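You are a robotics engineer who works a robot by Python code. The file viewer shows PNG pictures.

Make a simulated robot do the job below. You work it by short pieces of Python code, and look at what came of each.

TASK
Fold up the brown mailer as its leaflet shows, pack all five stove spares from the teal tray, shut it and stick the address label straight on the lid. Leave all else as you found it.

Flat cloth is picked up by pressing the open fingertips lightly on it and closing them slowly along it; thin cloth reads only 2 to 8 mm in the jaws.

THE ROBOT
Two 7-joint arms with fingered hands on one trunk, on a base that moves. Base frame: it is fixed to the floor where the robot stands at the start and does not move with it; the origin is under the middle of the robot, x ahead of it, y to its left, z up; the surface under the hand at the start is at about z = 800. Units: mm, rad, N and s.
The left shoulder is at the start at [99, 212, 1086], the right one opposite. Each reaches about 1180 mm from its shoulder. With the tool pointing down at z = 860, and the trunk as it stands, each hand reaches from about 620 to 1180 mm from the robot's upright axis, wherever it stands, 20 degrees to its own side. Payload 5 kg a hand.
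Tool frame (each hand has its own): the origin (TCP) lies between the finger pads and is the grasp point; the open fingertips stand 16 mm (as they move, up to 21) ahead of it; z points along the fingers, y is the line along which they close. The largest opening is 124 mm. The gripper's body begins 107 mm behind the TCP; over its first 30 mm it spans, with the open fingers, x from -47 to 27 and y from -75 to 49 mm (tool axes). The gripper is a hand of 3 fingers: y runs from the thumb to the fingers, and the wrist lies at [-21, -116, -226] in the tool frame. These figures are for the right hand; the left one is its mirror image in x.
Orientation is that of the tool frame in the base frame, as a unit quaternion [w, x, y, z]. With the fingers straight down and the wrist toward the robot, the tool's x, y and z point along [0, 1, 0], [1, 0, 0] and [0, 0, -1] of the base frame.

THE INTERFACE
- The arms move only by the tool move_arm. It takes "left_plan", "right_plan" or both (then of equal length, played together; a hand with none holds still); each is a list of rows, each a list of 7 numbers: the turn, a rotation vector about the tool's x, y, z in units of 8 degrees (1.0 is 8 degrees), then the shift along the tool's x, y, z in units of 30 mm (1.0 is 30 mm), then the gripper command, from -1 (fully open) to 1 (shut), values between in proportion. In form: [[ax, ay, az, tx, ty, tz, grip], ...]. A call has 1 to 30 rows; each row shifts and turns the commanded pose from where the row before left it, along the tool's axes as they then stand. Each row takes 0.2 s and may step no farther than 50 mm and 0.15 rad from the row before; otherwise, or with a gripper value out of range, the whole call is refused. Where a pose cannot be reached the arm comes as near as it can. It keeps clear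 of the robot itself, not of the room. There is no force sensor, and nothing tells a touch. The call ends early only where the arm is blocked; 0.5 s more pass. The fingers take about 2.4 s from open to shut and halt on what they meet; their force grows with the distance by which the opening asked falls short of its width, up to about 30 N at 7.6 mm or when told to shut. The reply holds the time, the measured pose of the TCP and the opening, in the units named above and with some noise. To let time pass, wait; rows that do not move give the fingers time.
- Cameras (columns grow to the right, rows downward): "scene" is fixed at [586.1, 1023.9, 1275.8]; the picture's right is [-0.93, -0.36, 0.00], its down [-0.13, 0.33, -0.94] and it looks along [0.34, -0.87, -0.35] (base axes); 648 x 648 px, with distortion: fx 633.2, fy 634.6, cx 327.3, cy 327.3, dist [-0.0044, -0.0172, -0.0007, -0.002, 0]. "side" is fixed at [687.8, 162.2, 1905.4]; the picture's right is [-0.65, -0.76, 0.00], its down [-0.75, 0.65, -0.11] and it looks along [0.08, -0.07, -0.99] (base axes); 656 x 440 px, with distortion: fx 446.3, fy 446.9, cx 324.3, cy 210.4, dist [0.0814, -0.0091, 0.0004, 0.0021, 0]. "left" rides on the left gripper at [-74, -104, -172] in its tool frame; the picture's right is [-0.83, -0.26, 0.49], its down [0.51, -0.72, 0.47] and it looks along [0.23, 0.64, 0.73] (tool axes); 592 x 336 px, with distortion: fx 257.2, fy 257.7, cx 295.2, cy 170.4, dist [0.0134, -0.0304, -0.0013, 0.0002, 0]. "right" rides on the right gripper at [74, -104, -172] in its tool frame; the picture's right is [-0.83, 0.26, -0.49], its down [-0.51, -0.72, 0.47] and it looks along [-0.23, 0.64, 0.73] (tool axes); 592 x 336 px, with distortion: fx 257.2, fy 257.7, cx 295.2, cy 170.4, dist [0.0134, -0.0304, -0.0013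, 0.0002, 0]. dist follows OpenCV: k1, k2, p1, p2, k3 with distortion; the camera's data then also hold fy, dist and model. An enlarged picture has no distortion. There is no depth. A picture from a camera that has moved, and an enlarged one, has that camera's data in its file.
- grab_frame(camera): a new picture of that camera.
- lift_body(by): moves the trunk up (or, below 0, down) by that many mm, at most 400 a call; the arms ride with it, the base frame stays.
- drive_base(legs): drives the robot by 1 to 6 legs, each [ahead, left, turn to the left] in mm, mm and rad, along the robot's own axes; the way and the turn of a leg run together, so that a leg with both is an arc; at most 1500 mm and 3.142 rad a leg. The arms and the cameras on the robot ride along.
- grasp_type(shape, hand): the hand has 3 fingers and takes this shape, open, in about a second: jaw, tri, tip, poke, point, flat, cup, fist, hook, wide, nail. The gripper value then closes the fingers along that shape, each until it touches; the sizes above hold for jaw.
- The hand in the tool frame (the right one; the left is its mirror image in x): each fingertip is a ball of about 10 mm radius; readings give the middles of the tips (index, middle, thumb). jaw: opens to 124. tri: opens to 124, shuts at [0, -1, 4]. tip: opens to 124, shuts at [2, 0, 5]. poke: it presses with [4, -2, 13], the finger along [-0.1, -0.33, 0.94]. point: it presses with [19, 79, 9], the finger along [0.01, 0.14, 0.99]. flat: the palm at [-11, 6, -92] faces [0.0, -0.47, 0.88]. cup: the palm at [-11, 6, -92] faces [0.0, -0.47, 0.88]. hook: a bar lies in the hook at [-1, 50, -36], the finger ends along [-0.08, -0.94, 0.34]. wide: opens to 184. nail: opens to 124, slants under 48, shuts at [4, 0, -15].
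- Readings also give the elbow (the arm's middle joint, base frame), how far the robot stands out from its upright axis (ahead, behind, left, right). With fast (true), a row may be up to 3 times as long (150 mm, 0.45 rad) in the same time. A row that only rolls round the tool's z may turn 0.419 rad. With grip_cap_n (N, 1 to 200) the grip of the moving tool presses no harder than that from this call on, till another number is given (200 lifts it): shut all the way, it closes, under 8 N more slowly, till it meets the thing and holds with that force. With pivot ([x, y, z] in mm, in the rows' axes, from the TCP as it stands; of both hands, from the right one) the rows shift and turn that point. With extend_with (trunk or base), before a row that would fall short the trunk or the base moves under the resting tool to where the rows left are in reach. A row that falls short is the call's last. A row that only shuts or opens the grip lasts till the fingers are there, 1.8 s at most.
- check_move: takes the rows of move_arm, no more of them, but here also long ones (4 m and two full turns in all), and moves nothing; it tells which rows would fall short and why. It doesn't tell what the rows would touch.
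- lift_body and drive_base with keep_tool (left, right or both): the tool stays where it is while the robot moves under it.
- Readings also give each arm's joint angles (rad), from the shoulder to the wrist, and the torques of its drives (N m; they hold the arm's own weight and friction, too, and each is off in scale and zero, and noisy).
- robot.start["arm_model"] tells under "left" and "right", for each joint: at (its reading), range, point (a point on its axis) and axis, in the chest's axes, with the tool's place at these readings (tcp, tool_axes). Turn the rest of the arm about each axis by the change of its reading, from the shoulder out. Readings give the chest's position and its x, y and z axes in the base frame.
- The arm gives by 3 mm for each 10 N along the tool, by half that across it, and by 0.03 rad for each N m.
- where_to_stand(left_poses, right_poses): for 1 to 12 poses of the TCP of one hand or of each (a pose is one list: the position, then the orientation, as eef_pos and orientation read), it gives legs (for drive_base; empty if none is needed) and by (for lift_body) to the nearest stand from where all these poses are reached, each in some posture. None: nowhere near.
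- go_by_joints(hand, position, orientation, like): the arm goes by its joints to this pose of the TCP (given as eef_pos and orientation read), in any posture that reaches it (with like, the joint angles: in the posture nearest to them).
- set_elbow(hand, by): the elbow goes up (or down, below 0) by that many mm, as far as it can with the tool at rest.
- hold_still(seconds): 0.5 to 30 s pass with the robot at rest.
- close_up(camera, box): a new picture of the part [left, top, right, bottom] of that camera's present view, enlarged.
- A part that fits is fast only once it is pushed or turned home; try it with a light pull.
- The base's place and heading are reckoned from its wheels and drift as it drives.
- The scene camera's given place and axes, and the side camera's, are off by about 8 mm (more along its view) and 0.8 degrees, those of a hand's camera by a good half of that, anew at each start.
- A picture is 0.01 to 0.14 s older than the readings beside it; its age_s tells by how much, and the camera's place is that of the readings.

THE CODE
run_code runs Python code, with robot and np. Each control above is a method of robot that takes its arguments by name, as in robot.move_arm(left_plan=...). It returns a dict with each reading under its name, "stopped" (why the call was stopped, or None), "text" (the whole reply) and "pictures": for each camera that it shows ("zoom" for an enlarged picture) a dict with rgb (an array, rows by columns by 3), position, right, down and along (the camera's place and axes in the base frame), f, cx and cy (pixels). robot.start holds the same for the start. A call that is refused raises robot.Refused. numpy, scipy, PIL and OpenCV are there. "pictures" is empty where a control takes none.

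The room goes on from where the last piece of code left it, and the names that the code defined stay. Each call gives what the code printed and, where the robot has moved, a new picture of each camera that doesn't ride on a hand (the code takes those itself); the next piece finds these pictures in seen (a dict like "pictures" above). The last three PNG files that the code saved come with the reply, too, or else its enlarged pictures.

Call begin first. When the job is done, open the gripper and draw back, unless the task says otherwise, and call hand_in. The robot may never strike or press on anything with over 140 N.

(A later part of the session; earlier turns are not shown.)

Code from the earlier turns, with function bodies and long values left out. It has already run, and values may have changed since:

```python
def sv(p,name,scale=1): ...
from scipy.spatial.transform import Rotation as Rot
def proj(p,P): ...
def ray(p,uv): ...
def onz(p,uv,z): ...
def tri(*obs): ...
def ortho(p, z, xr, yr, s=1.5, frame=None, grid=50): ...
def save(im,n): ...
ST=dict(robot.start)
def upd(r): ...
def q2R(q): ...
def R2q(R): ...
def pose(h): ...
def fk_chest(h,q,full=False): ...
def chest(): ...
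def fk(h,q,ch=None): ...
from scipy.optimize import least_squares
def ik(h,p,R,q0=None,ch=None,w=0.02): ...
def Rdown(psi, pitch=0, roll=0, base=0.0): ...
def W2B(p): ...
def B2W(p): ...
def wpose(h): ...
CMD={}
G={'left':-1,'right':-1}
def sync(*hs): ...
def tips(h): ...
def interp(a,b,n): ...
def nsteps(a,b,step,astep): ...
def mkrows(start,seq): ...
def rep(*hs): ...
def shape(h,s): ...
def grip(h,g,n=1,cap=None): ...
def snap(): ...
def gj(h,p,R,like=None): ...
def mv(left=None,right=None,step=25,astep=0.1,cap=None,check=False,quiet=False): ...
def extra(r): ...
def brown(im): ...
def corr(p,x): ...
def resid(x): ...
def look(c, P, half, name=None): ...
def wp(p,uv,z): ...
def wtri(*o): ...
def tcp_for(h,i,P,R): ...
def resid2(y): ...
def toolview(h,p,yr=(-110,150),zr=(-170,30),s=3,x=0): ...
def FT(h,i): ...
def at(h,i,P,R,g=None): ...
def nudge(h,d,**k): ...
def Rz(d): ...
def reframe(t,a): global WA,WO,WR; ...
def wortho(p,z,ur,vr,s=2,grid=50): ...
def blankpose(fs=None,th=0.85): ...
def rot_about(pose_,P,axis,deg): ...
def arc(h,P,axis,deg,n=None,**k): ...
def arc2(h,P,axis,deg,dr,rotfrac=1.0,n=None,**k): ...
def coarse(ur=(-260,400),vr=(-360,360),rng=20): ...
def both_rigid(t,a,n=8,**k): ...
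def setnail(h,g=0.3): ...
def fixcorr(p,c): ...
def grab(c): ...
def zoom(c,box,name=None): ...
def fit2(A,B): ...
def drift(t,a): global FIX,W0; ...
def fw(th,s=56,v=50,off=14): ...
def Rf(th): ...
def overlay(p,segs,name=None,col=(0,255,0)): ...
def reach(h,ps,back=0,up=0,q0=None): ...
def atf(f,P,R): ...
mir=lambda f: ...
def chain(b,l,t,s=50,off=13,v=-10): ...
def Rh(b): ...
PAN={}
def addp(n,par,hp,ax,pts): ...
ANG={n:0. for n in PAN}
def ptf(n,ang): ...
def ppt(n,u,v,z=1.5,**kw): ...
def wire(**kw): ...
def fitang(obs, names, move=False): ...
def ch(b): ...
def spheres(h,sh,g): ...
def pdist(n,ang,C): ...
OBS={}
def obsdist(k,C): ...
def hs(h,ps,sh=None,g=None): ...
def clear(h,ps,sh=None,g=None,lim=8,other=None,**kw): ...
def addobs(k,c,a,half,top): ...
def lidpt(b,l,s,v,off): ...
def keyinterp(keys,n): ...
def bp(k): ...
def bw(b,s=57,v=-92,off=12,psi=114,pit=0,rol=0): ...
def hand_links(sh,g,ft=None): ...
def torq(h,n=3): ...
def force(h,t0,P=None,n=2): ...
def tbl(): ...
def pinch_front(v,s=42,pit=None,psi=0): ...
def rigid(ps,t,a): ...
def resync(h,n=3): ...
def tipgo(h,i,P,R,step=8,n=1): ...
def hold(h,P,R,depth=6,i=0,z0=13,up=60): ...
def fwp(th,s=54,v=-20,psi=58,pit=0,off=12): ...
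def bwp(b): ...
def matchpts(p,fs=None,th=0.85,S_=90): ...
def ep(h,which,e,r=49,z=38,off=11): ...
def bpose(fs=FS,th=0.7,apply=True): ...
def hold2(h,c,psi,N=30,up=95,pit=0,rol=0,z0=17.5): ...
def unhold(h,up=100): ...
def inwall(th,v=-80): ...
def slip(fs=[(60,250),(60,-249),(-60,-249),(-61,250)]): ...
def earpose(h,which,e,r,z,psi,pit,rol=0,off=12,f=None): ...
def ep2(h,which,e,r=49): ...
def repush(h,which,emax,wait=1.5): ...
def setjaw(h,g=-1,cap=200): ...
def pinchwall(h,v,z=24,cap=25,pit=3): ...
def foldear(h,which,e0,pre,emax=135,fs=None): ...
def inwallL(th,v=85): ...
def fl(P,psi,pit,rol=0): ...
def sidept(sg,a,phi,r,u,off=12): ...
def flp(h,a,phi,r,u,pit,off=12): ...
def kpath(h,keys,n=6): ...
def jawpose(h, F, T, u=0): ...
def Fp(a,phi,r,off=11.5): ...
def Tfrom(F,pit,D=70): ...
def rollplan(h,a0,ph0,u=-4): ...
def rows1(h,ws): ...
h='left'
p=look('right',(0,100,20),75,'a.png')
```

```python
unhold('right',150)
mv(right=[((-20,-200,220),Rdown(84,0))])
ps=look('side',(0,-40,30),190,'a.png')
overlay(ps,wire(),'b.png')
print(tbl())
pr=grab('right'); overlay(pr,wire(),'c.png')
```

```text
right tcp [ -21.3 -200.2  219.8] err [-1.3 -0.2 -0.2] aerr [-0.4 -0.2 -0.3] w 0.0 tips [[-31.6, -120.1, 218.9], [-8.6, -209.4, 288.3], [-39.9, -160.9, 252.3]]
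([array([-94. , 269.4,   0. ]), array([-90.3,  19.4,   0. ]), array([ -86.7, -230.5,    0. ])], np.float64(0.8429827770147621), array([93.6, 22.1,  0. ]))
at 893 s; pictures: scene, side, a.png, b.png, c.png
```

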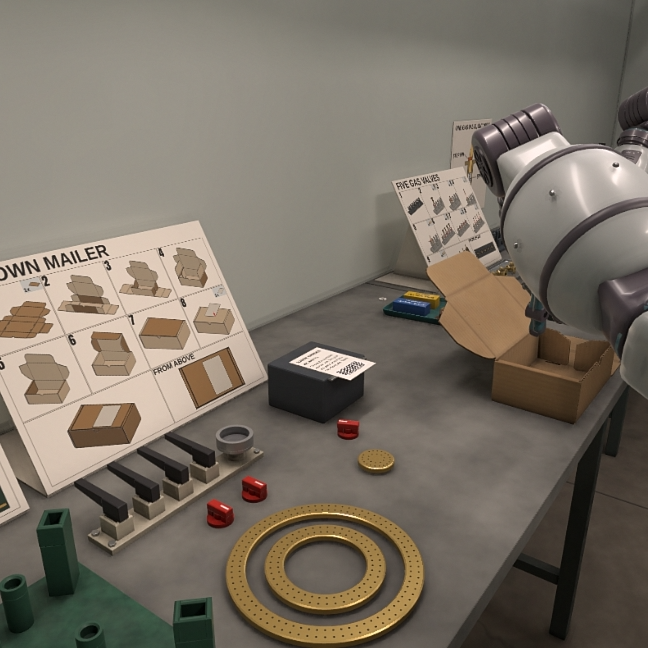

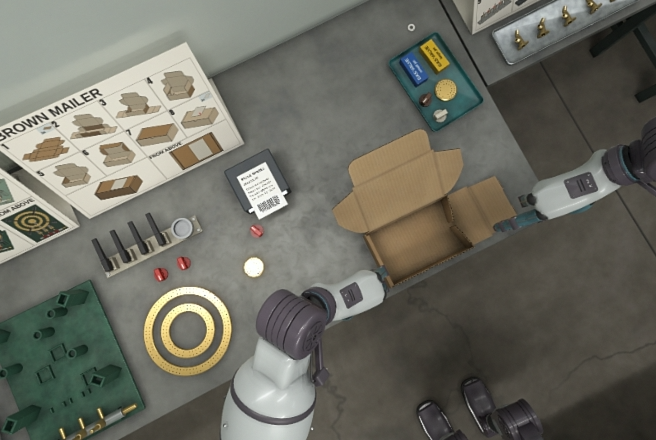

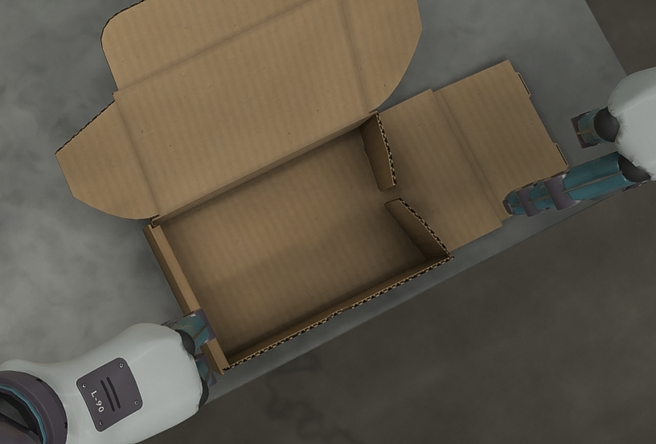

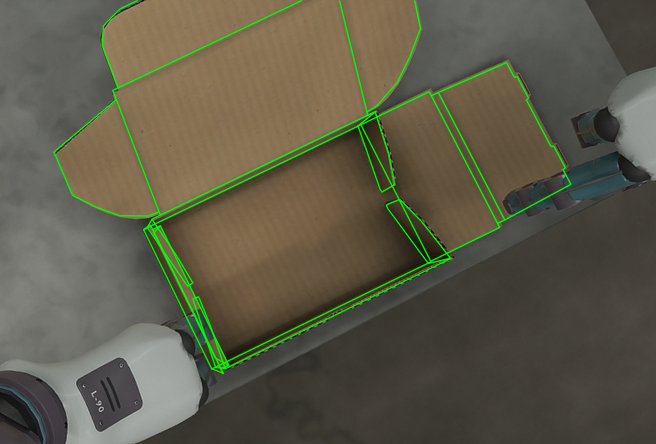

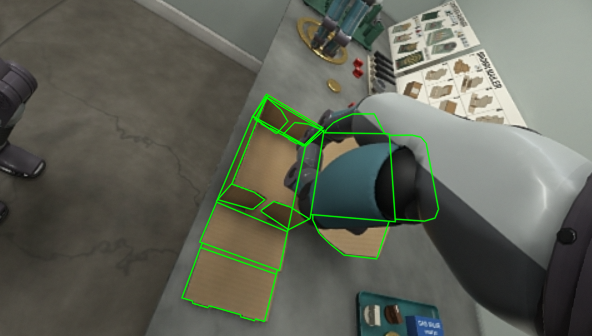

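```python
shape('right','flat')
print(ST['right_fingertips'],G)
h='right'
R=Rdown(78,21,3)
ps_=[atf(FT(h,1),(-45,-290,60),R),atf(FT(h,1),(-45,-285,12.5),R),atf(FT(h,1),(-45,-220,12.5),R),atf(FT(h,1),(-25,-220,12.5),R)]
print(reach(h,ps_)[0]); 
for p in ps_: print(p[0],clear(h,p))
keys=[(14,4,32,-15,21),(30,10,40,0,21),(60,20,44,10,20),(90,25,46,12,15),(90,60,46,12,8),(90,90,46,12,2),(90,112,46,12,-4)]
print(reach(h,[flp(h,*k) for k in keys])[0])
print(reach('left',[((-69,-5,120),Rdown(0,3)),((-67,-5,26),Rdown(0,3)),((-55,-5,66),Rdown(0,-10))])[0])
print(OBS.keys())
```

```text
[[16.5, 114.6, -25.6], [-15.1, 122.2, -15.8], [53.2, 68.7, -59.7]] {'left': 0.3, 'right': -1}
['0.62', '0.61', '0.68', '0.67']
[ -83.2 -393.     2.2] 
[ -83.2 -388.   -45.3] 
[ -83.2 -323.   -45.3] 
[ -63.2 -323.   -45.3] 
['0.62', '0.59', '0.62', '0.68', '0.71', '0.73', '0.73']
['0.38', '0.43', '0.56']
dict_keys(['tray', 'disp', 'knob', 'cap', 'leaflet', 'rings', 'green'])
at 894 s; pictures: scene, side
```

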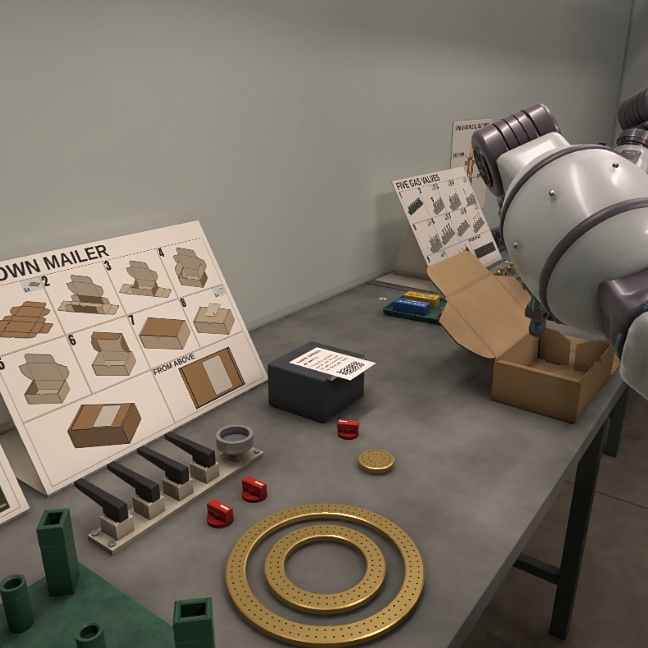

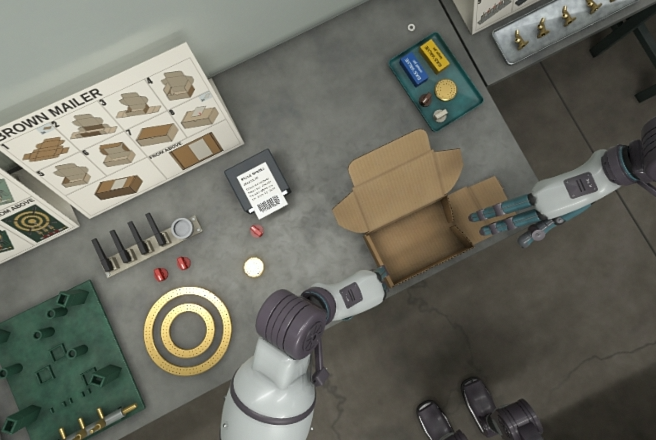

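```python
grip('right',-1,5); print(ST['right_fingertips'])
```

```text
[[16.2, 118.6, -29.6], [-15.3, 130.4, -23.3], [51.0, 68.5, -58.1]]
at 895 s; pictures: scene, side
```

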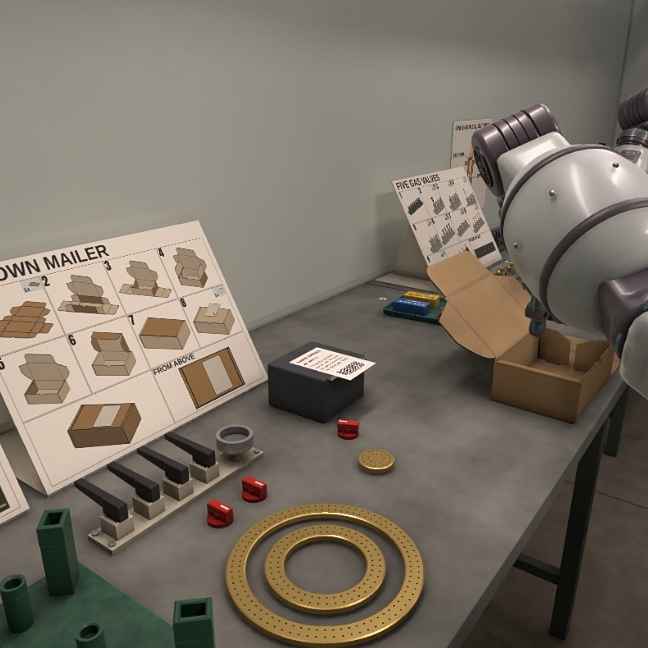

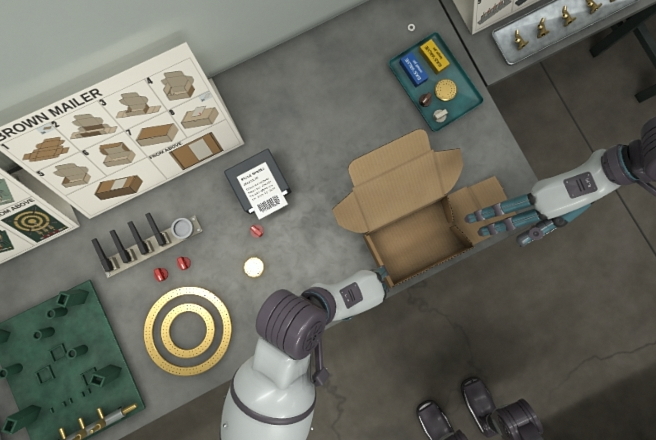

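```python
h='right'
R=Rdown(78,21,3)
ps_=[atf(FT(h,1),(-42,-295,70),R),atf(FT(h,1),(-42,-285,12.5),R),atf(FT(h,1),(-42,-220,12.5),R),atf(FT(h,1),(-25,-220,12.5),R)]
print(reach(h,ps_)[0]); 
for p in ps_: print(p[0],clear(h,p))
mv(right=[atf(FT(h,1),(-42,-295,200),R),ps_[0]])
resync(h,2)
mv(right=[atf(FT(h,1),(-42,-285,22),R)],step=12)
print(clear('left',((-67,-5,26),Rdown(0,3)),g=0.3))
mv(left=[((-69,100,190),Rdown(-45,0)),((-69,-5,150),Rdown(0,3))])
pinchwall('left',-5,z=26)
ps=look('side',(0,-80,30),190); overlay(ps,wire(),'a.png')
```

```text
['0.60', '0.61', '0.68', '0.67']
[ -81.8 -402.8    2.3] 
[ -81.8 -392.8  -55.2] M3-table:3 I3-table:4
[ -81.8 -327.8  -55.2] M3-iR:0 M3-table:3 I3-table:4 M2-iR:7
[ -64.8 -327.8  -55.2] M3-iR:0 I3-iR:1 M3-table:3 I3-table:4 I2-iR:6 M2-iR:7
right tcp [ -81.2 -402.4    1.9] err [ 0.6  0.3 -0.4] aerr [-0.2  0.2 -0.1] w 0.0 tips [[-74.3, -301.5, 72.4], [-41.0, -294.4, 69.0], [-118.9, -350.8, 83.0]]
right tcp [ -81.7 -392.3  -44.4] err [0.1 0.5 1.3] aerr [ 0.  -0.2  0.1] w 0.0 tips [[-75.5, -291.6, 26.5], [-42.2, -284.5, 23.4], [-120.0, -341.1, 36.7]]

left tcp [-67.5  -5.4 149.3] err [ 1.5 -0.4 -0.7] aerr [-0.1  0.   0.1] w 45.0 tips [[-36.9, -13.8, 147.3], [-36.7, 9.3, 146.0], [-99.9, -5.6, 144.6]]
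left tcp [-67.   -5.3  27.3] err [-0.5 -0.3  1.3] aerr [-0.1  0.   0.1] w 1.9 tips [[-57.4, -13.6, 22.5], [-58.8, 11.0, 22.4], [-81.0, -4.6, 23.1]]
at 911 s; pictures: scene, side, a.png
```

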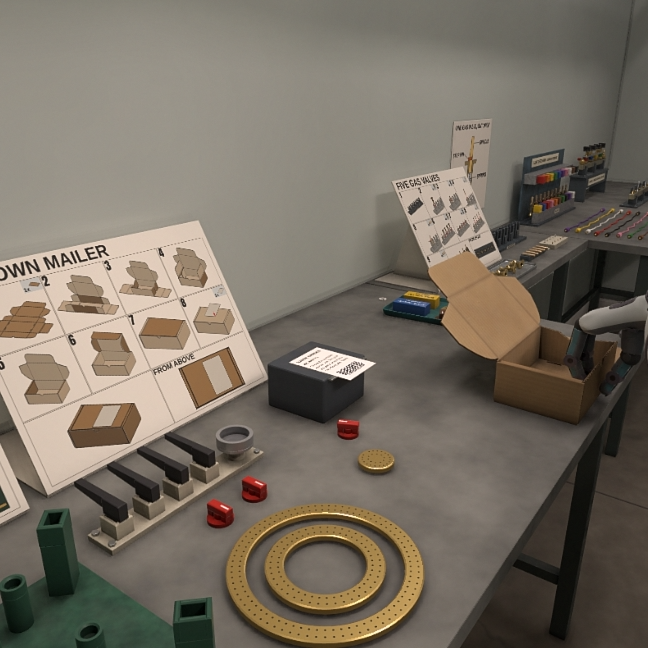

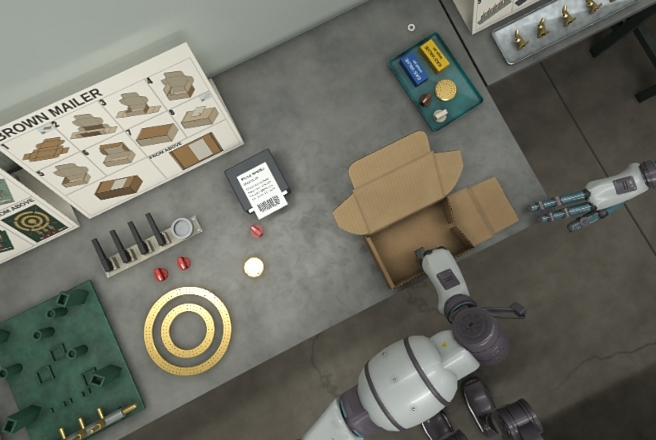

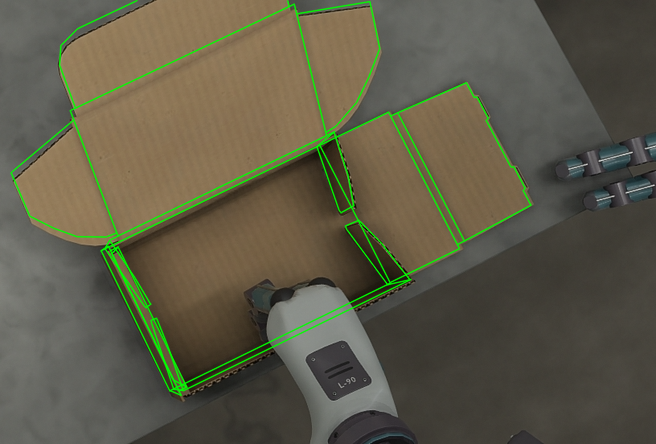

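```python
P0=CMD['left']
def tilt(P,th,roll=0):
    Q=Rot.from_euler('y',np.radians(th)).as_matrix(); c=np.array([65.,0,0]); return (c+Q@(P[0]-c)+[0,0,th*0.6],Q@P[1])
mv(left=[tilt(P0,t) for t in (4,8,13)],step=8,astep=0.05)
pr=grab('right'); sv(pr,'a.png')
p3=look('scene',(0,-100,30),160,'b.png')
ps=look('side',(0,-80,30),190,'c.png')
```

```text
left tcp [-58.2  -4.9  63.4] err [-0.8  0.1  0.7] aerr [ 0.  -0.2 -0.1] w 0.0 tips [[-52.2, -12.7, 58.5], [-51.6, 11.1, 57.8], [-68.5, -4.4, 62.2]]
at 913 s; pictures: scene, side, a.png, b.png, c.png
```

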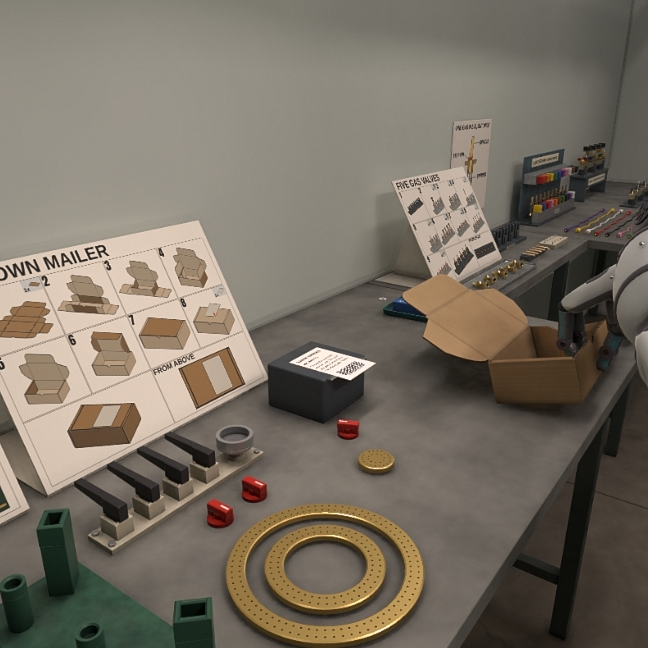

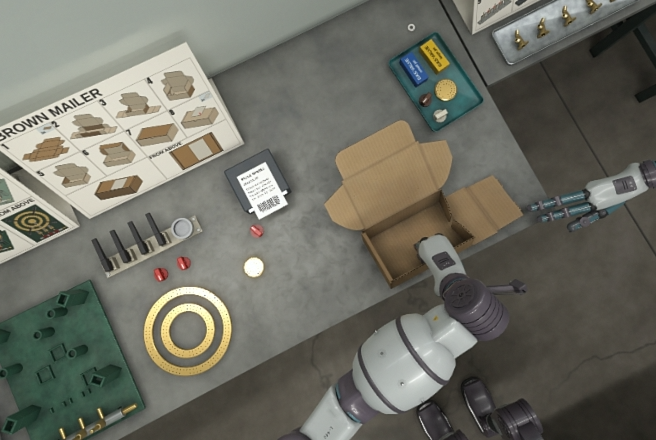

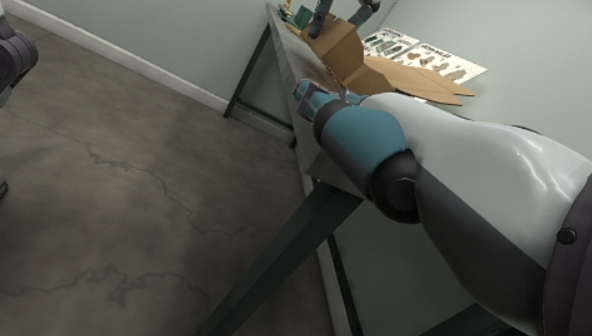

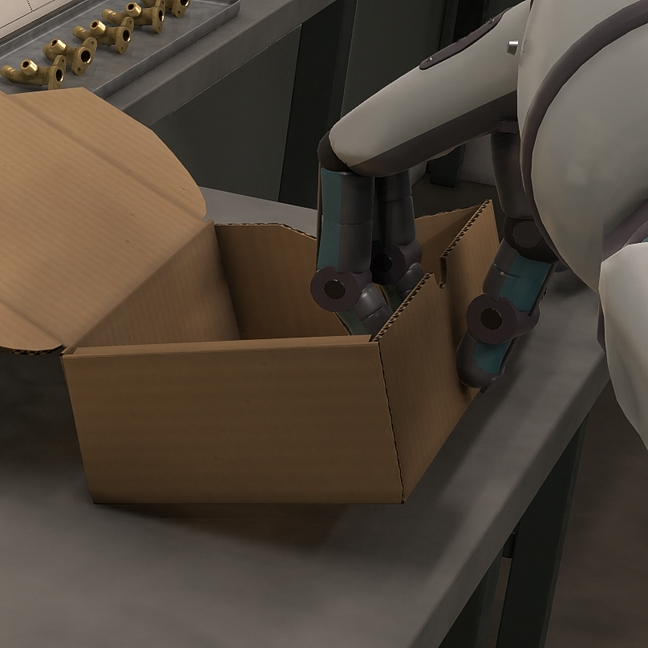

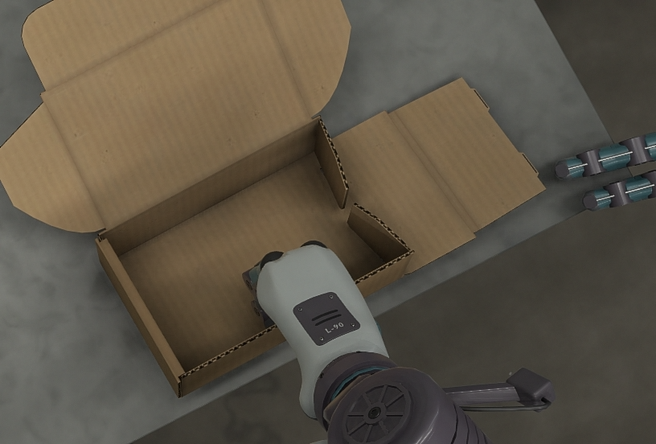

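```python
print({k:PAN[k] for k in ('sR','pR','iR','sL','front')})
def fit6(obs,names=()):
    def f(x):
        kw=dict(zip(names,x[6:])); Q=Rot.from_rotvec(np.radians(x[3:6])).as_matrix(); o=[]
        for p,uv,n,u,v in obs: o+=list(proj(p,W2B(Q@ppt(n,u,v,**kw)+x[:3]))-np.array(uv))
        return o
    s=least_squares(f,[0]*6+[ANG[n] for n in names]); print(s.x.round(1),'res',np.abs(s.fun).max().round(1)); return s.x
```

```text
{'sR': ('floor', array([   0. , -107.5,    1.5]), array([-1.,  0.,  0.]), array([[ -67. , -107.5,    1.5],
       [ -67. , -176. ,    1.5],
       [  67. , -176. ,    1.5],
       [  67. , -107.5,    1.5]])), 'pR': ('sR', array([   0. , -176. ,    1.5]), array([-1.,  0.,  0.]), array([[ -63. , -176. ,    1.5],
       [ -63. , -183. ,    1.5],
       [  63. , -183. ,    1.5],
       [  63. , -176. ,    1.5]])), 'iR': ('pR', array([   0. , -183. ,    1.5]), array([-1.,  0.,  0.]), array([[ -63. , -183. ,    1.5],
       [ -60.5, -250.5,    1.5],
       [ -46. , -250.5,    1.5],
       [ -45. , -253. ,    1.5],
       [ -24. , -253. ,    1.5],
       [ -23. , -250.5,    1.5],
       [  23. , -250.5,    1.5],
       [  24. , -253. ,    1.5],
       [  45. , -253. ,    1.5],
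       [  46. , -250.5,    1.5],
       [  60.5, -250.5,    1.5],
       [  63. , -183. ,    1.5]])), 'sL': ('floor', array([  0. , 107.5,   1.5]), array([1., 0., 0.]), array([[-67. , 107.5,   1.5],
       [-67. , 176. ,   1.5],
       [ 67. , 176. ,   1.5],
       [ 67. , 107.5,   1.5]])), 'front': ('floor', array([-67.5,   0. ,   1.5]), array([0., 1., 0.]), array([[ -67.5,  104. ,    1.5],
       [-135.5,  104. ,    1.5],
       [-135.5, -104. ,    1.5],
       [ -67.5, -104. ,    1.5]]))}
at 913 s; pictures: none, as the robot has not moved
```

```python
obs=[(ps,(461,78),'iR',60.5,-250.5),(ps,(545,188),'iR',-60.5,-250.5),(ps,(388,111),'sR',67,-176),(ps,(476,238),'sR',-67,-176),
(p3,(93,503),'sL',67,108),(p3,(404,502),'sL',-67,108),(p3,(378,344),'sL',-67,176),(p3,(64,353),'sL',67,176),(p3,(490,200),'front',-135.5,-104),(ps,(412,252),'front',-135.5,-104),(ps,(97,240),'sL',67,176),(ps,(320,118),'back',134.5,-104)]
x=fit6(obs,('sR',))
Q=Rot.from_rotvec(np.radians(x[3:6])).as_matrix()
for u in (-60,-40,-20,0,60): print(u,Q@ppt('iR',u,-252,0,sR=x[6])+x[:3],Q@ppt('iR',u,-215,0,sR=x[6])+x[:3])
```

```text
[-3.9  1.2 19.2 -0.7 16.3  2.2  1.6] res 3.5
-60 [ -50.3 -252.7   41.6] [ -52.  -215.7   40.4]
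-40 [ -31.1 -251.9   36. ] [ -32.9 -215.    34.8]
-20 [ -11.9 -251.2   30.4] [ -13.7 -214.3   29.2]
0 [   7.3 -250.5   24.8] [   5.5 -213.6   23.6]
60 [  64.8 -248.3    8. ] [  63.1 -211.4    6.7]
at 913 s; pictures: none, as the robot has not moved
```

```python
h='right'; R=Rdown(78,21,3)
mv(right=[atf(FT(h,1),(-36,-280,12.0),R)],step=8)
mv(right=[atf(FT(h,1),(-36,-220,12.0),R)],step=12)
mv(left=[tilt(P0,t) for t in (8,4,1)],step=8,astep=0.05)
rep('right')
ps=look('side',(0,-80,30),190); overlay(ps,wire(),'a.png')
pr=grab('right'); sv(pr,'b.png')
```

```text
right tcp [ -77.1 -388.2  -55.3] err [-1.4 -0.4  0.4] aerr [ 0.  -0.1 -0. ] w 0.0 tips [[-70.8, -287.5, 15.6], [-37.4, -280.5, 12.5], [-115.4, -337.0, 25.8]]
right tcp [ -77.4 -326.   -55.8] err [-1.7  1.7 -0.1] aerr [-0.2 -0.2  0.1] w 0.0 tips [[-71.3, -225.1, 14.7], [-38.0, -218.0, 11.6], [-115.8, -274.6, 25.1]]
left tcp [-66.   -7.   29.2] err [ 0.1 -2.   0.3] aerr [ 0.3 -0.2  0. ] w 0.0 tips [[-59.1, -14.7, 25.6], [-60.3, 8.0, 26.1], [-75.9, -6.5, 25.8]]
right tcp [ -77.3 -326.5  -55.6] err [-1.5  1.2  0.1] aerr [-0.1 -0.1 -0. ] w 0.0 tips [[-70.9, -225.7, 15.1], [-37.5, -218.0, 13.3], [-115.5, -275.1, 25.4]]
at 916 s; pictures: scene, side, a.png, b.png
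```

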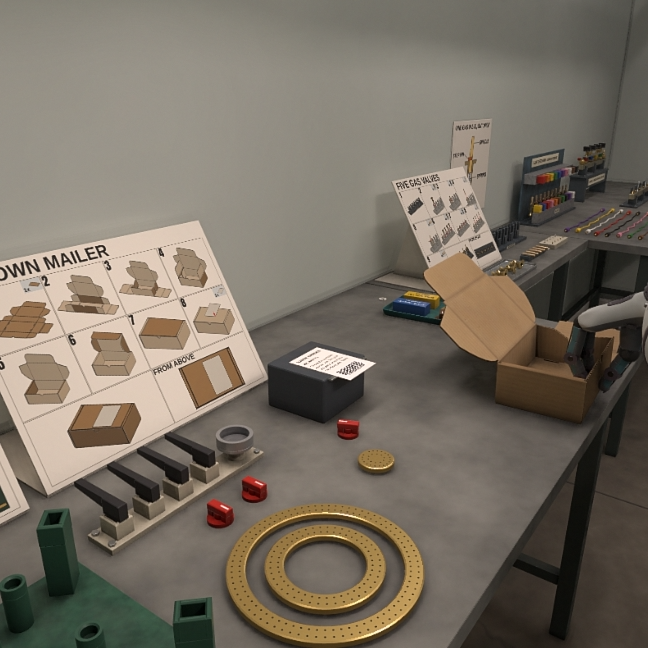

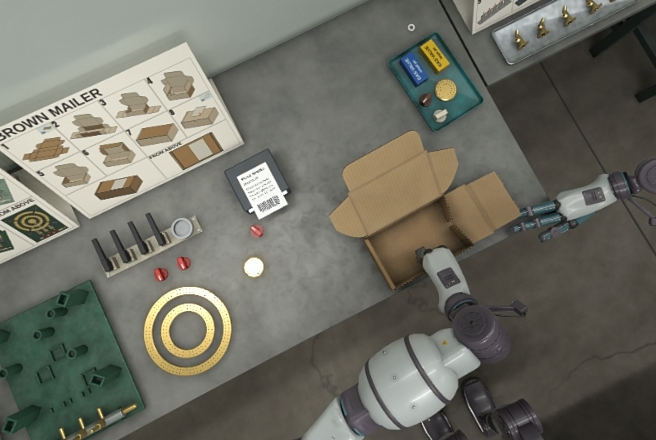

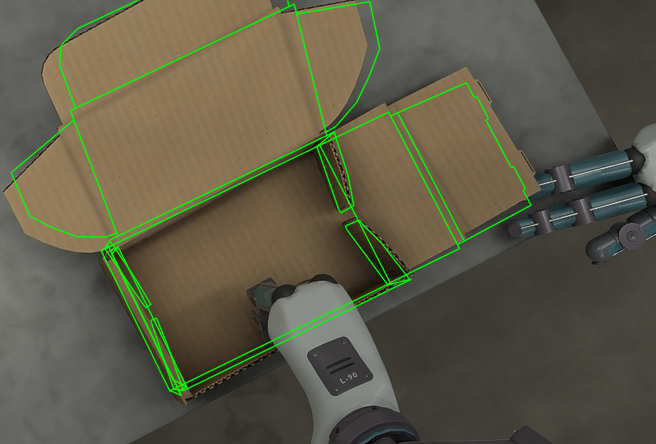

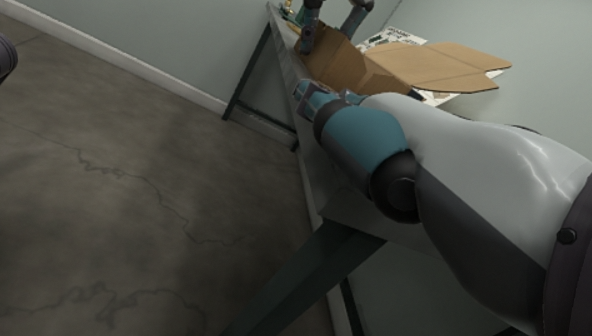

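```python
grip('left',0.3,2,cap=200)
mv(left=[((-69,-5,140),None)],step=14)
shape('left','point'); grip('left',1,3); print(ST['left_fingertips'])
R=Rdown(-80,-15)
pp=at('left',0,(0,10,13),R); print(pp[0],clear('left',pp,lim=14)); print(reach('left',[at('left',0,(0,10,130),R),pp])[0])
pp=at('left',0,(0,0,13),R); print(pp[0],clear('left',pp,lim=14))
mv(left=[((-30,60,170),Rdown(-40,-5)),at('left',0,(0,8,130),R)])
ps=look('side',(0,-80,30),190); overlay(ps,wire(),'a.png')
p3=look('scene',(0,-100,30),160,'b.png')
```

```text
left tcp [-69.8  -5.8 140.8] err [-0.8 -0.8  0.8] aerr [ 0.3 -0.1  0. ] w 42.8 tips [[-37.6, -14.9, 136.5], [-38.4, 10.3, 137.0], [-103.1, -5.8, 135.6]]
[[-19.0, 77.1, 0.4], [14.6, -8.5, -70.6], [-22.4, 36.9, -31.9]]
[ 5.8 86.5 33.3] I3-floor:-1 I3-table:2 T2-iL:7 T2-pL:7 M2-iL:8 T1-pL:8 M2-pL:9 T1-iL:9 I2-floor:11
['0.66', '0.76']
[ 5.8 76.5 33.3] I3-floor:-1 I3-table:2 I2-floor:11 T1-iL:14 T1-pL:14
left tcp [  5.7  83.2 151.1] err [-0.1 -1.3  0.8] aerr [ 0.2 -0.  -0. ] w 118.9 tips [[-0.1, 6.8, 130.5], [21.8, 75.6, 221.5], [-8.8, 36.0, 172.2]]
at 931 s; pictures: scene, side, a.png, b.png
```

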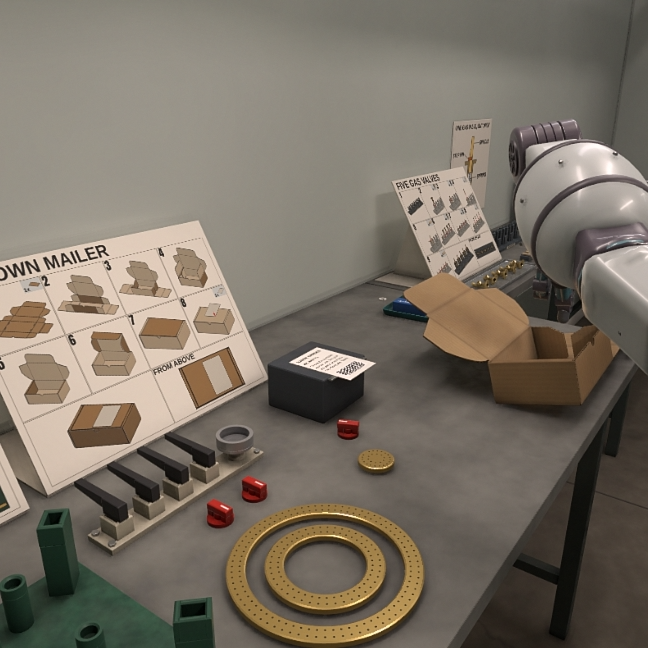

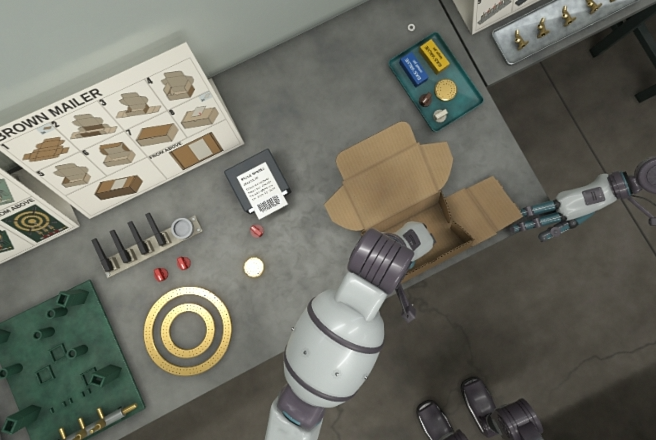

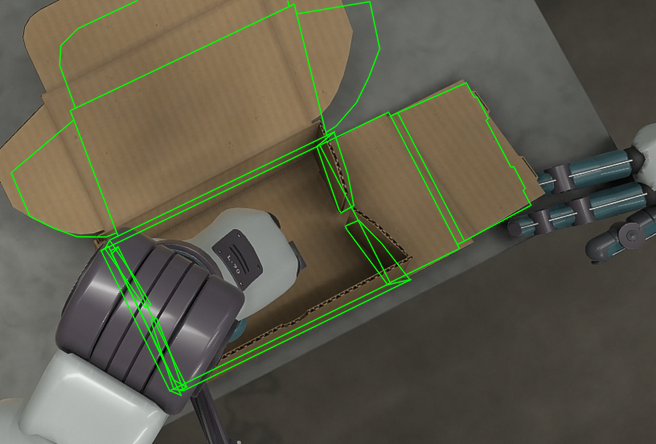

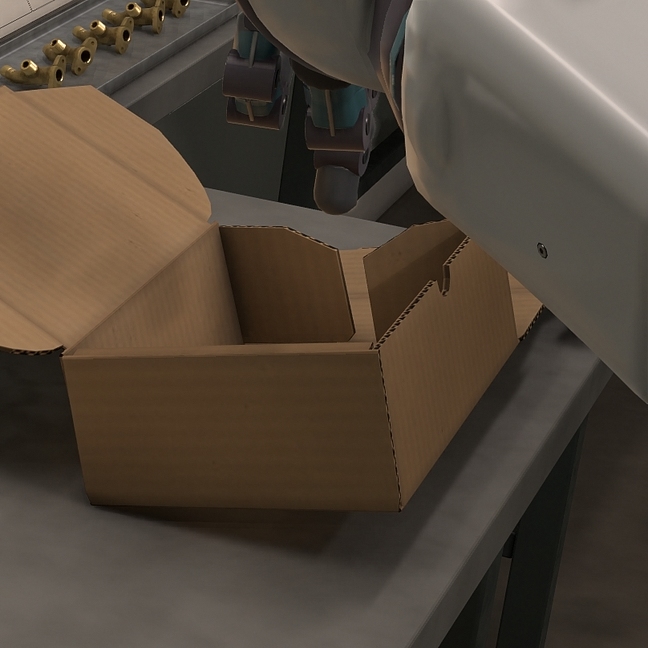

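```python
R=Rdown(-80,-15)
mv(left=[at('left',0,(0,3,60),R)],step=15,quiet=True); resync('left',2); t0L=torq('left',2)
mv(left=[at('left',0,(0,3,28),R)],step=6)
mv(right=[atf(FT('right',1),(-20,-218,12.0),Rdown(80,21,3))],step=5)
mv(left=[at('left',0,(0,3,12),R)],step=4)
print(force('left',t0L,tips('left')[0]))
mv(left=[at('left',0,(0,3,7),R)],step=4)
print(force('left',t0L,tips('left')[0]))
ps=look('side',(0,-80,30),190); overlay(ps,wire(sR=14),'a.png')
pl=grab('left'); overlay(pl,wire(sR=14),'b.png')
```

```text
left tcp [ 5.9 80.9 47. ] err [ 0.1  1.3 -1.3] aerr [ 0.2 -0.   0.1] w 118.9 tips [[0.2, 4.4, 26.4], [22.0, 73.3, 117.4], [-8.5, 33.7, 68.1]]
right tcp [ -56.7 -326.   -56.6] err [-0.7  1.8  0.3] aerr [ 0.2 -0.2 -0.1] w 0.0 tips [[-53.8, -225.4, 14.7], [-20.7, -216.5, 12.9], [-96.8, -276.3, 24.6]]
left tcp [ 6.1 80.  33. ] err [0.3 0.4 0.7] aerr [-0.  -0.1 -0.2] w 118.9 tips [[0.1, 3.5, 12.7], [22.1, 72.6, 103.4], [-8.5, 32.9, 54.3]]
[ 0.2 -0.4  1.1]
left tcp [ 4.6 80.3 30.1] err [0.5 1.3 3.4] aerr [-1.  -0.1 -0. ] w 118.9 tips [[0.6, 4.0, 11.7], [20.7, 74.1, 100.6], [-9.9, 33.5, 52.1]]
[ 1.5  3.2 10.8]
at 939 s; pictures: scene, side, a.png, b.png
```

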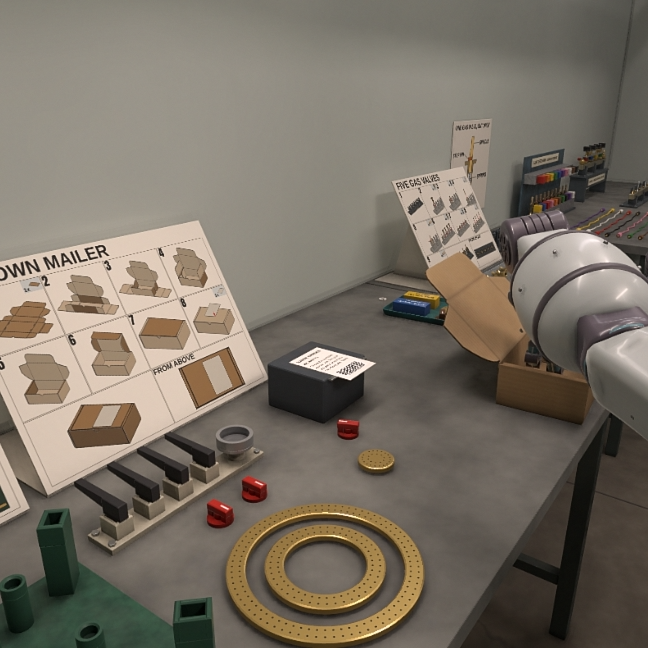

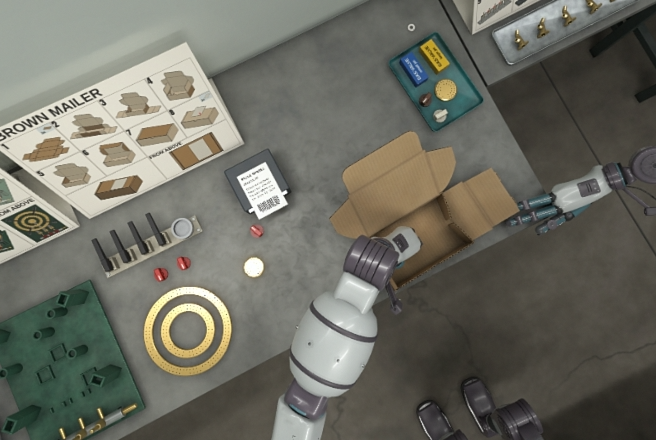

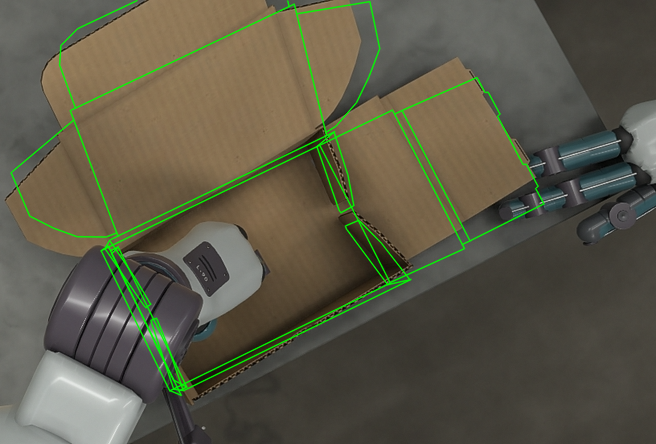

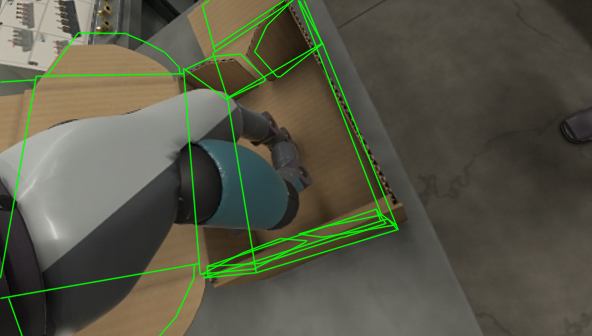

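```python
ps=look('side',(0,-80,30),190,'a.png')
pl=zoom('left',(150,0,592,336),'b.png')
```

```text
at 939 s; pictures: a.png, b.png
```

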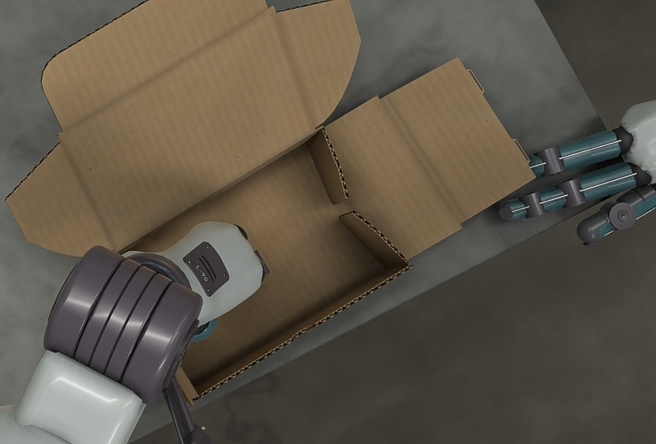

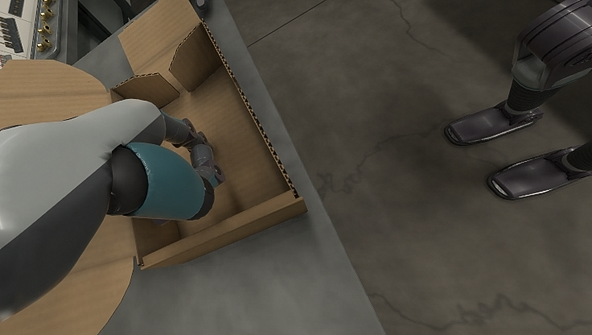

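```python
obs=[(ps,(459,58),'iR',60.5,-250.5),(ps,(535,177),'iR',-60.5,-250.5),(ps,(378,96),'sR',67,-176),(ps,(461,229),'sR',-67,-176),(ps,(411,265),'front',-135.5,-104),(ps,(322,125),'back',134.5,-104),(ps,(195,400),'front',-135.5,104),
(pl,(202,21),'front',-135.5,-104),(pl,(298,198),'front',-135.5,104),(pl,(143,267),'sL',67,176),(pl,(303,200),'sL',-67,176),(pl,(111,88),'back',134.5,-104)]
x=fitang(obs,['sR','front'],move=True); reframe(x[-3:-1],x[-1]); rep()
overlay(ps,wire(),'a.png'); overlay(pl,wire(),'b.png'); print(tbl())
```

```text
{'sR': np.float64(17.2), 'front': np.float64(92.2)} [-0.3  1.5  5.2] res 3.9
left tcp [12.1 78.  30.3] err [0.8 1.3 3.6] aerr [-1.3 -0.1  0.2] w 0.0 tips [[0.8, 3.1, 10.8], [27.5, 70.9, 100.9], [-6.4, 32.8, 52.6]]
right tcp [ -86.4 -321.   -56.7] err [-1.   2.   0.2] aerr [ 0.1 -0.2 -0.3] w 0.0 tips [[-74.1, -221.0, 14.4], [-41.0, -217.1, 12.0], [-121.6, -267.6, 24.5]]
([array([-69.1, 275.3,   0. ]), array([-88.1,  26. ,   0. ]), array([-107. , -223.3,    0. ])], np.float64(-4.3526201681083885), array([95.4, 12. ,  0. ]))
at 939 s; pictures: a.png, b.png
```

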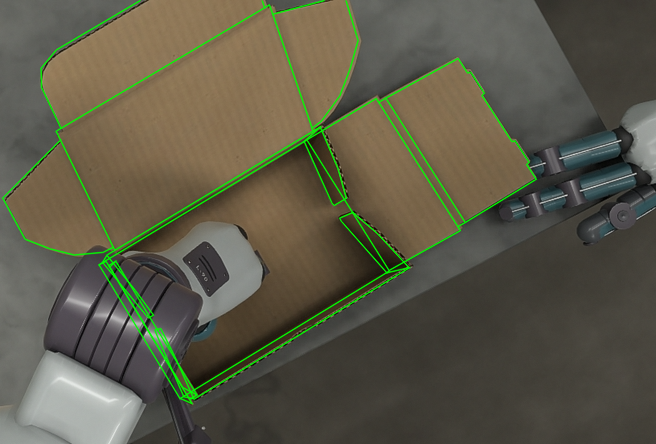

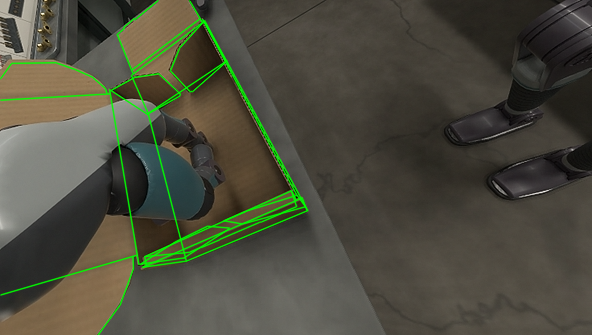

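```python
nudge('left',(0,0,-4),step=4); print(force('left',t0L,tips('left')[0]))
h='right'
keys=[(14,4,33,-36,21),(30,10,40,-20,21),(60,20,44,-4,20),(90,25,46,0,15),(90,60,46,2,8),(90,90,46,4,2),(90,112,46,4,-4)]
oth=hs('left',wpose('left'))
for k in keys:
    p=flp(h,*k); print(k,(p[0]+p[1]@FT(h,1)),clear(h,p,other=oth,sR=k[0],pR=k[1]/2,iR=k[1]/2))
print(reach(h,[flp(h,*k) for k in keys])[0])
mv(right=[flp(h,*keys[0])]+kpath(h,keys[:3],4))
ps=look('side',(0,-80,30),190); overlay(ps,wire(sR=60,pR=10,iR=10),'a.png')
pl=zoom('left',(150,0,592,336)); overlay(pl,wire(sR=60,pR=10,iR=10),'b.png')
```

```text
left tcp [13.5 78.5 29.7] err [2.2 1.7 7. ] aerr [-2.  -0.2  0.3] w 119.0 tips [[1.8, 2.3, 12.0], [28.8, 72.2, 100.4], [-4.9, 33.5, 52.5]]
[ 4.   4.8 15.9]
(14, 4, 33, -36, 21) [ -36.  -215.8   18.8] M2-iR:-4 M3-iR:0 I2-iR:4 I3-iR:5 M1-iR:5
(30, 10, 40, -20, 21) [ -20.  -210.9   56.3] M3-iR:2 M2-iR:5 I3-iR:7
(60, 20, 44, -4, 20) [  -4.  -163.6  108.6] M3-iR:2
(90, 25, 46, 0, 15) [  0.  -97.4 123.6] M3-iR:2
(90, 60, 46, 2, 8) [  2.  -70.2 109.5] M3-iR:1
(90, 90, 46, 4, 2) [  4.  -56.6  86.9] M3-iR:1 I3-iR:7
(90, 112, 46, 4, -4) [  4.  -54.6  67.8] M3-iR:1 I3-iR:4
['0.55', '0.53', '0.56', '0.63', '0.67', '0.69', '0.70']
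right tcp [ -32.8 -275.2   43.8] err [-0.1  1.6  0.9] aerr [ 0.4 -0.  -0. ] w 0.0 tips [[-36.8, -173.7, 113.7], [-4.3, -161.2, 112.4], [-75.9, -227.4, 124.6]]
at 944 s; pictures: scene, side, a.png, b.png
```

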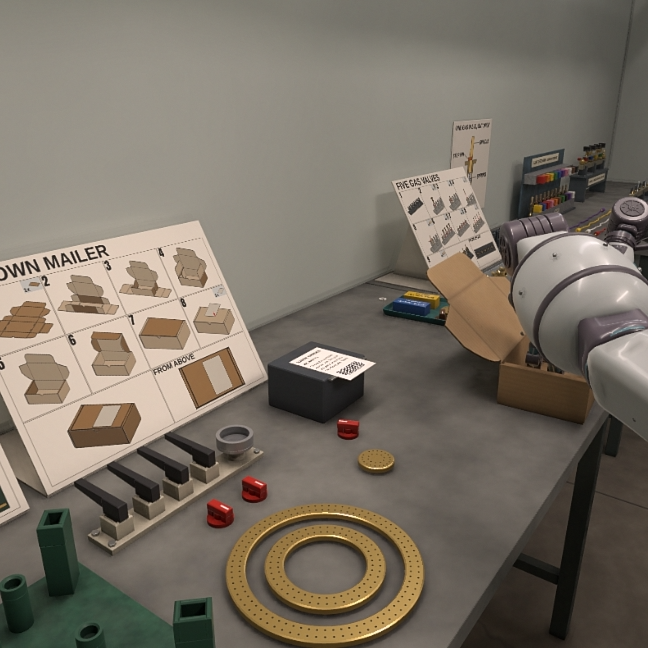

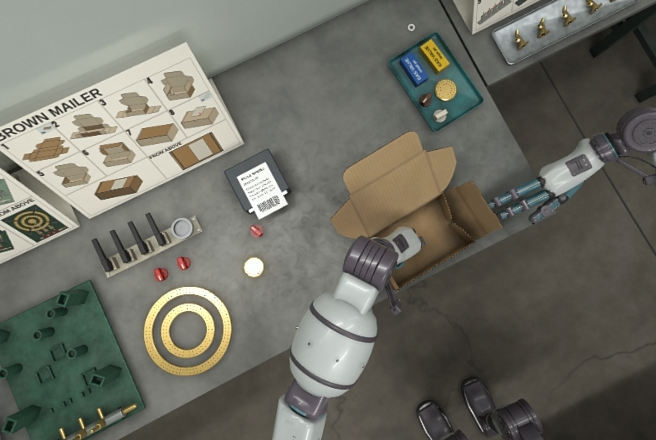

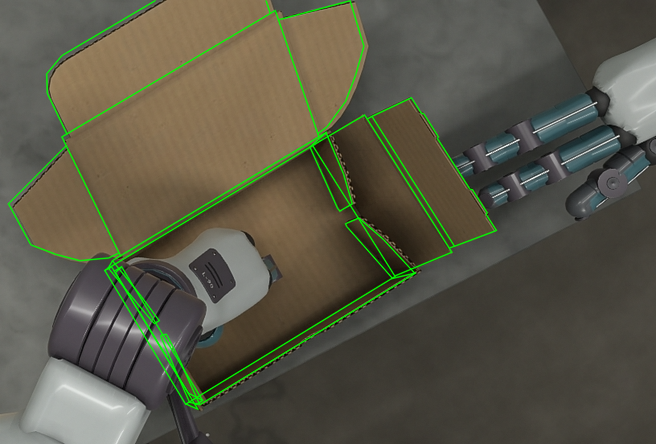

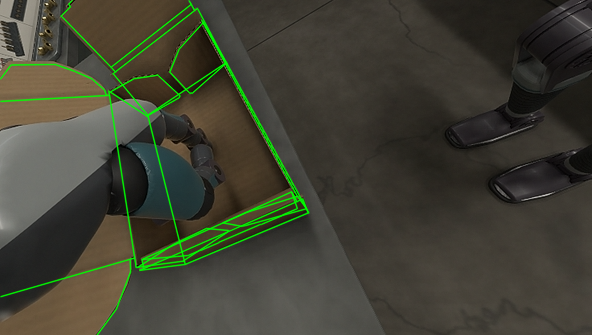

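```python
for a,ph in ((90,30),(90,60),(90,75),(90,90),(90,105),(90,120),(93,75)): print(ph,clear('left',wpose('left'),lim=20,sR=a,pR=ph/2,iR=ph/2))
print(clear('right',flp('right',*keys[-1]),other=hs('left',wpose('left')),lim=20,sR=90,pR=56,iR=56))
mv(right=kpath(h,keys[2:5],4))
ps=look('side',(0,-80,30),190); overlay(ps,wire(sR=90,pR=30,iR=30),'a.png')
pl=zoom('left',(150,0,592,336)); overlay(pl,wire(sR=90,pR=30,iR=30),'b.png')
```

```text
30 I3-floor:-3 I3-table:0 T1-iL:8 T1-pL:8 I2-floor:9 T2-pL:10 T2-iL:11 I2-table:12 T1-sL:13
60 I3-floor:-3 I3-table:0 T1-iL:8 T1-pL:8 I2-floor:9 T2-pL:10 T2-iL:11 I2-table:12 T1-sL:13
75 I3-floor:-3 I3-table:0 T1-iL:8 T1-pL:8 I2-floor:9 T2-pL:10 T2-iL:11 I2-table:12 T1-sL:13
90 I3-floor:-3 I3-table:0 T1-iL:8 T1-pL:8 I2-floor:9 T2-pL:10 T2-iL:11 I2-table:12 T1-sL:13
105 I3-floor:-3 I3-table:0 T1-iL:8 T1-pL:8 I2-floor:9 T2-pL:10 T2-iL:11 I2-table:12 T1-sL:13
120 I3-floor:-3 I3-table:0 T1-iL:8 T1-pL:8 I2-floor:9 T2-pL:10 T2-iL:11 I2-table:12 T1-sL:13
75 I3-floor:-3 I3-table:0 T1-iL:8 T1-pL:8 I2-floor:9 T2-pL:10 T2-iL:11 I2-table:12 T1-sL:13
M3-iR:-1 I3-iR:2 M2-iR:6 I2-iR:8 I2-pR:12 M2-pR:16 I2-eFR:18 I2-sR:18 I3-pR:18
right tcp [ -27.3 -196.3   68.4] err [ 0.3 -0.2  0.9] aerr [ 0.5 -0.2 -0.1] w 0.0 tips [[-30.1, -82.6, 116.0], [1.5, -74.6, 109.4], [-69.0, -132.8, 138.4]]
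at 947 s; pictures: scene, side, a.png, b.png
```

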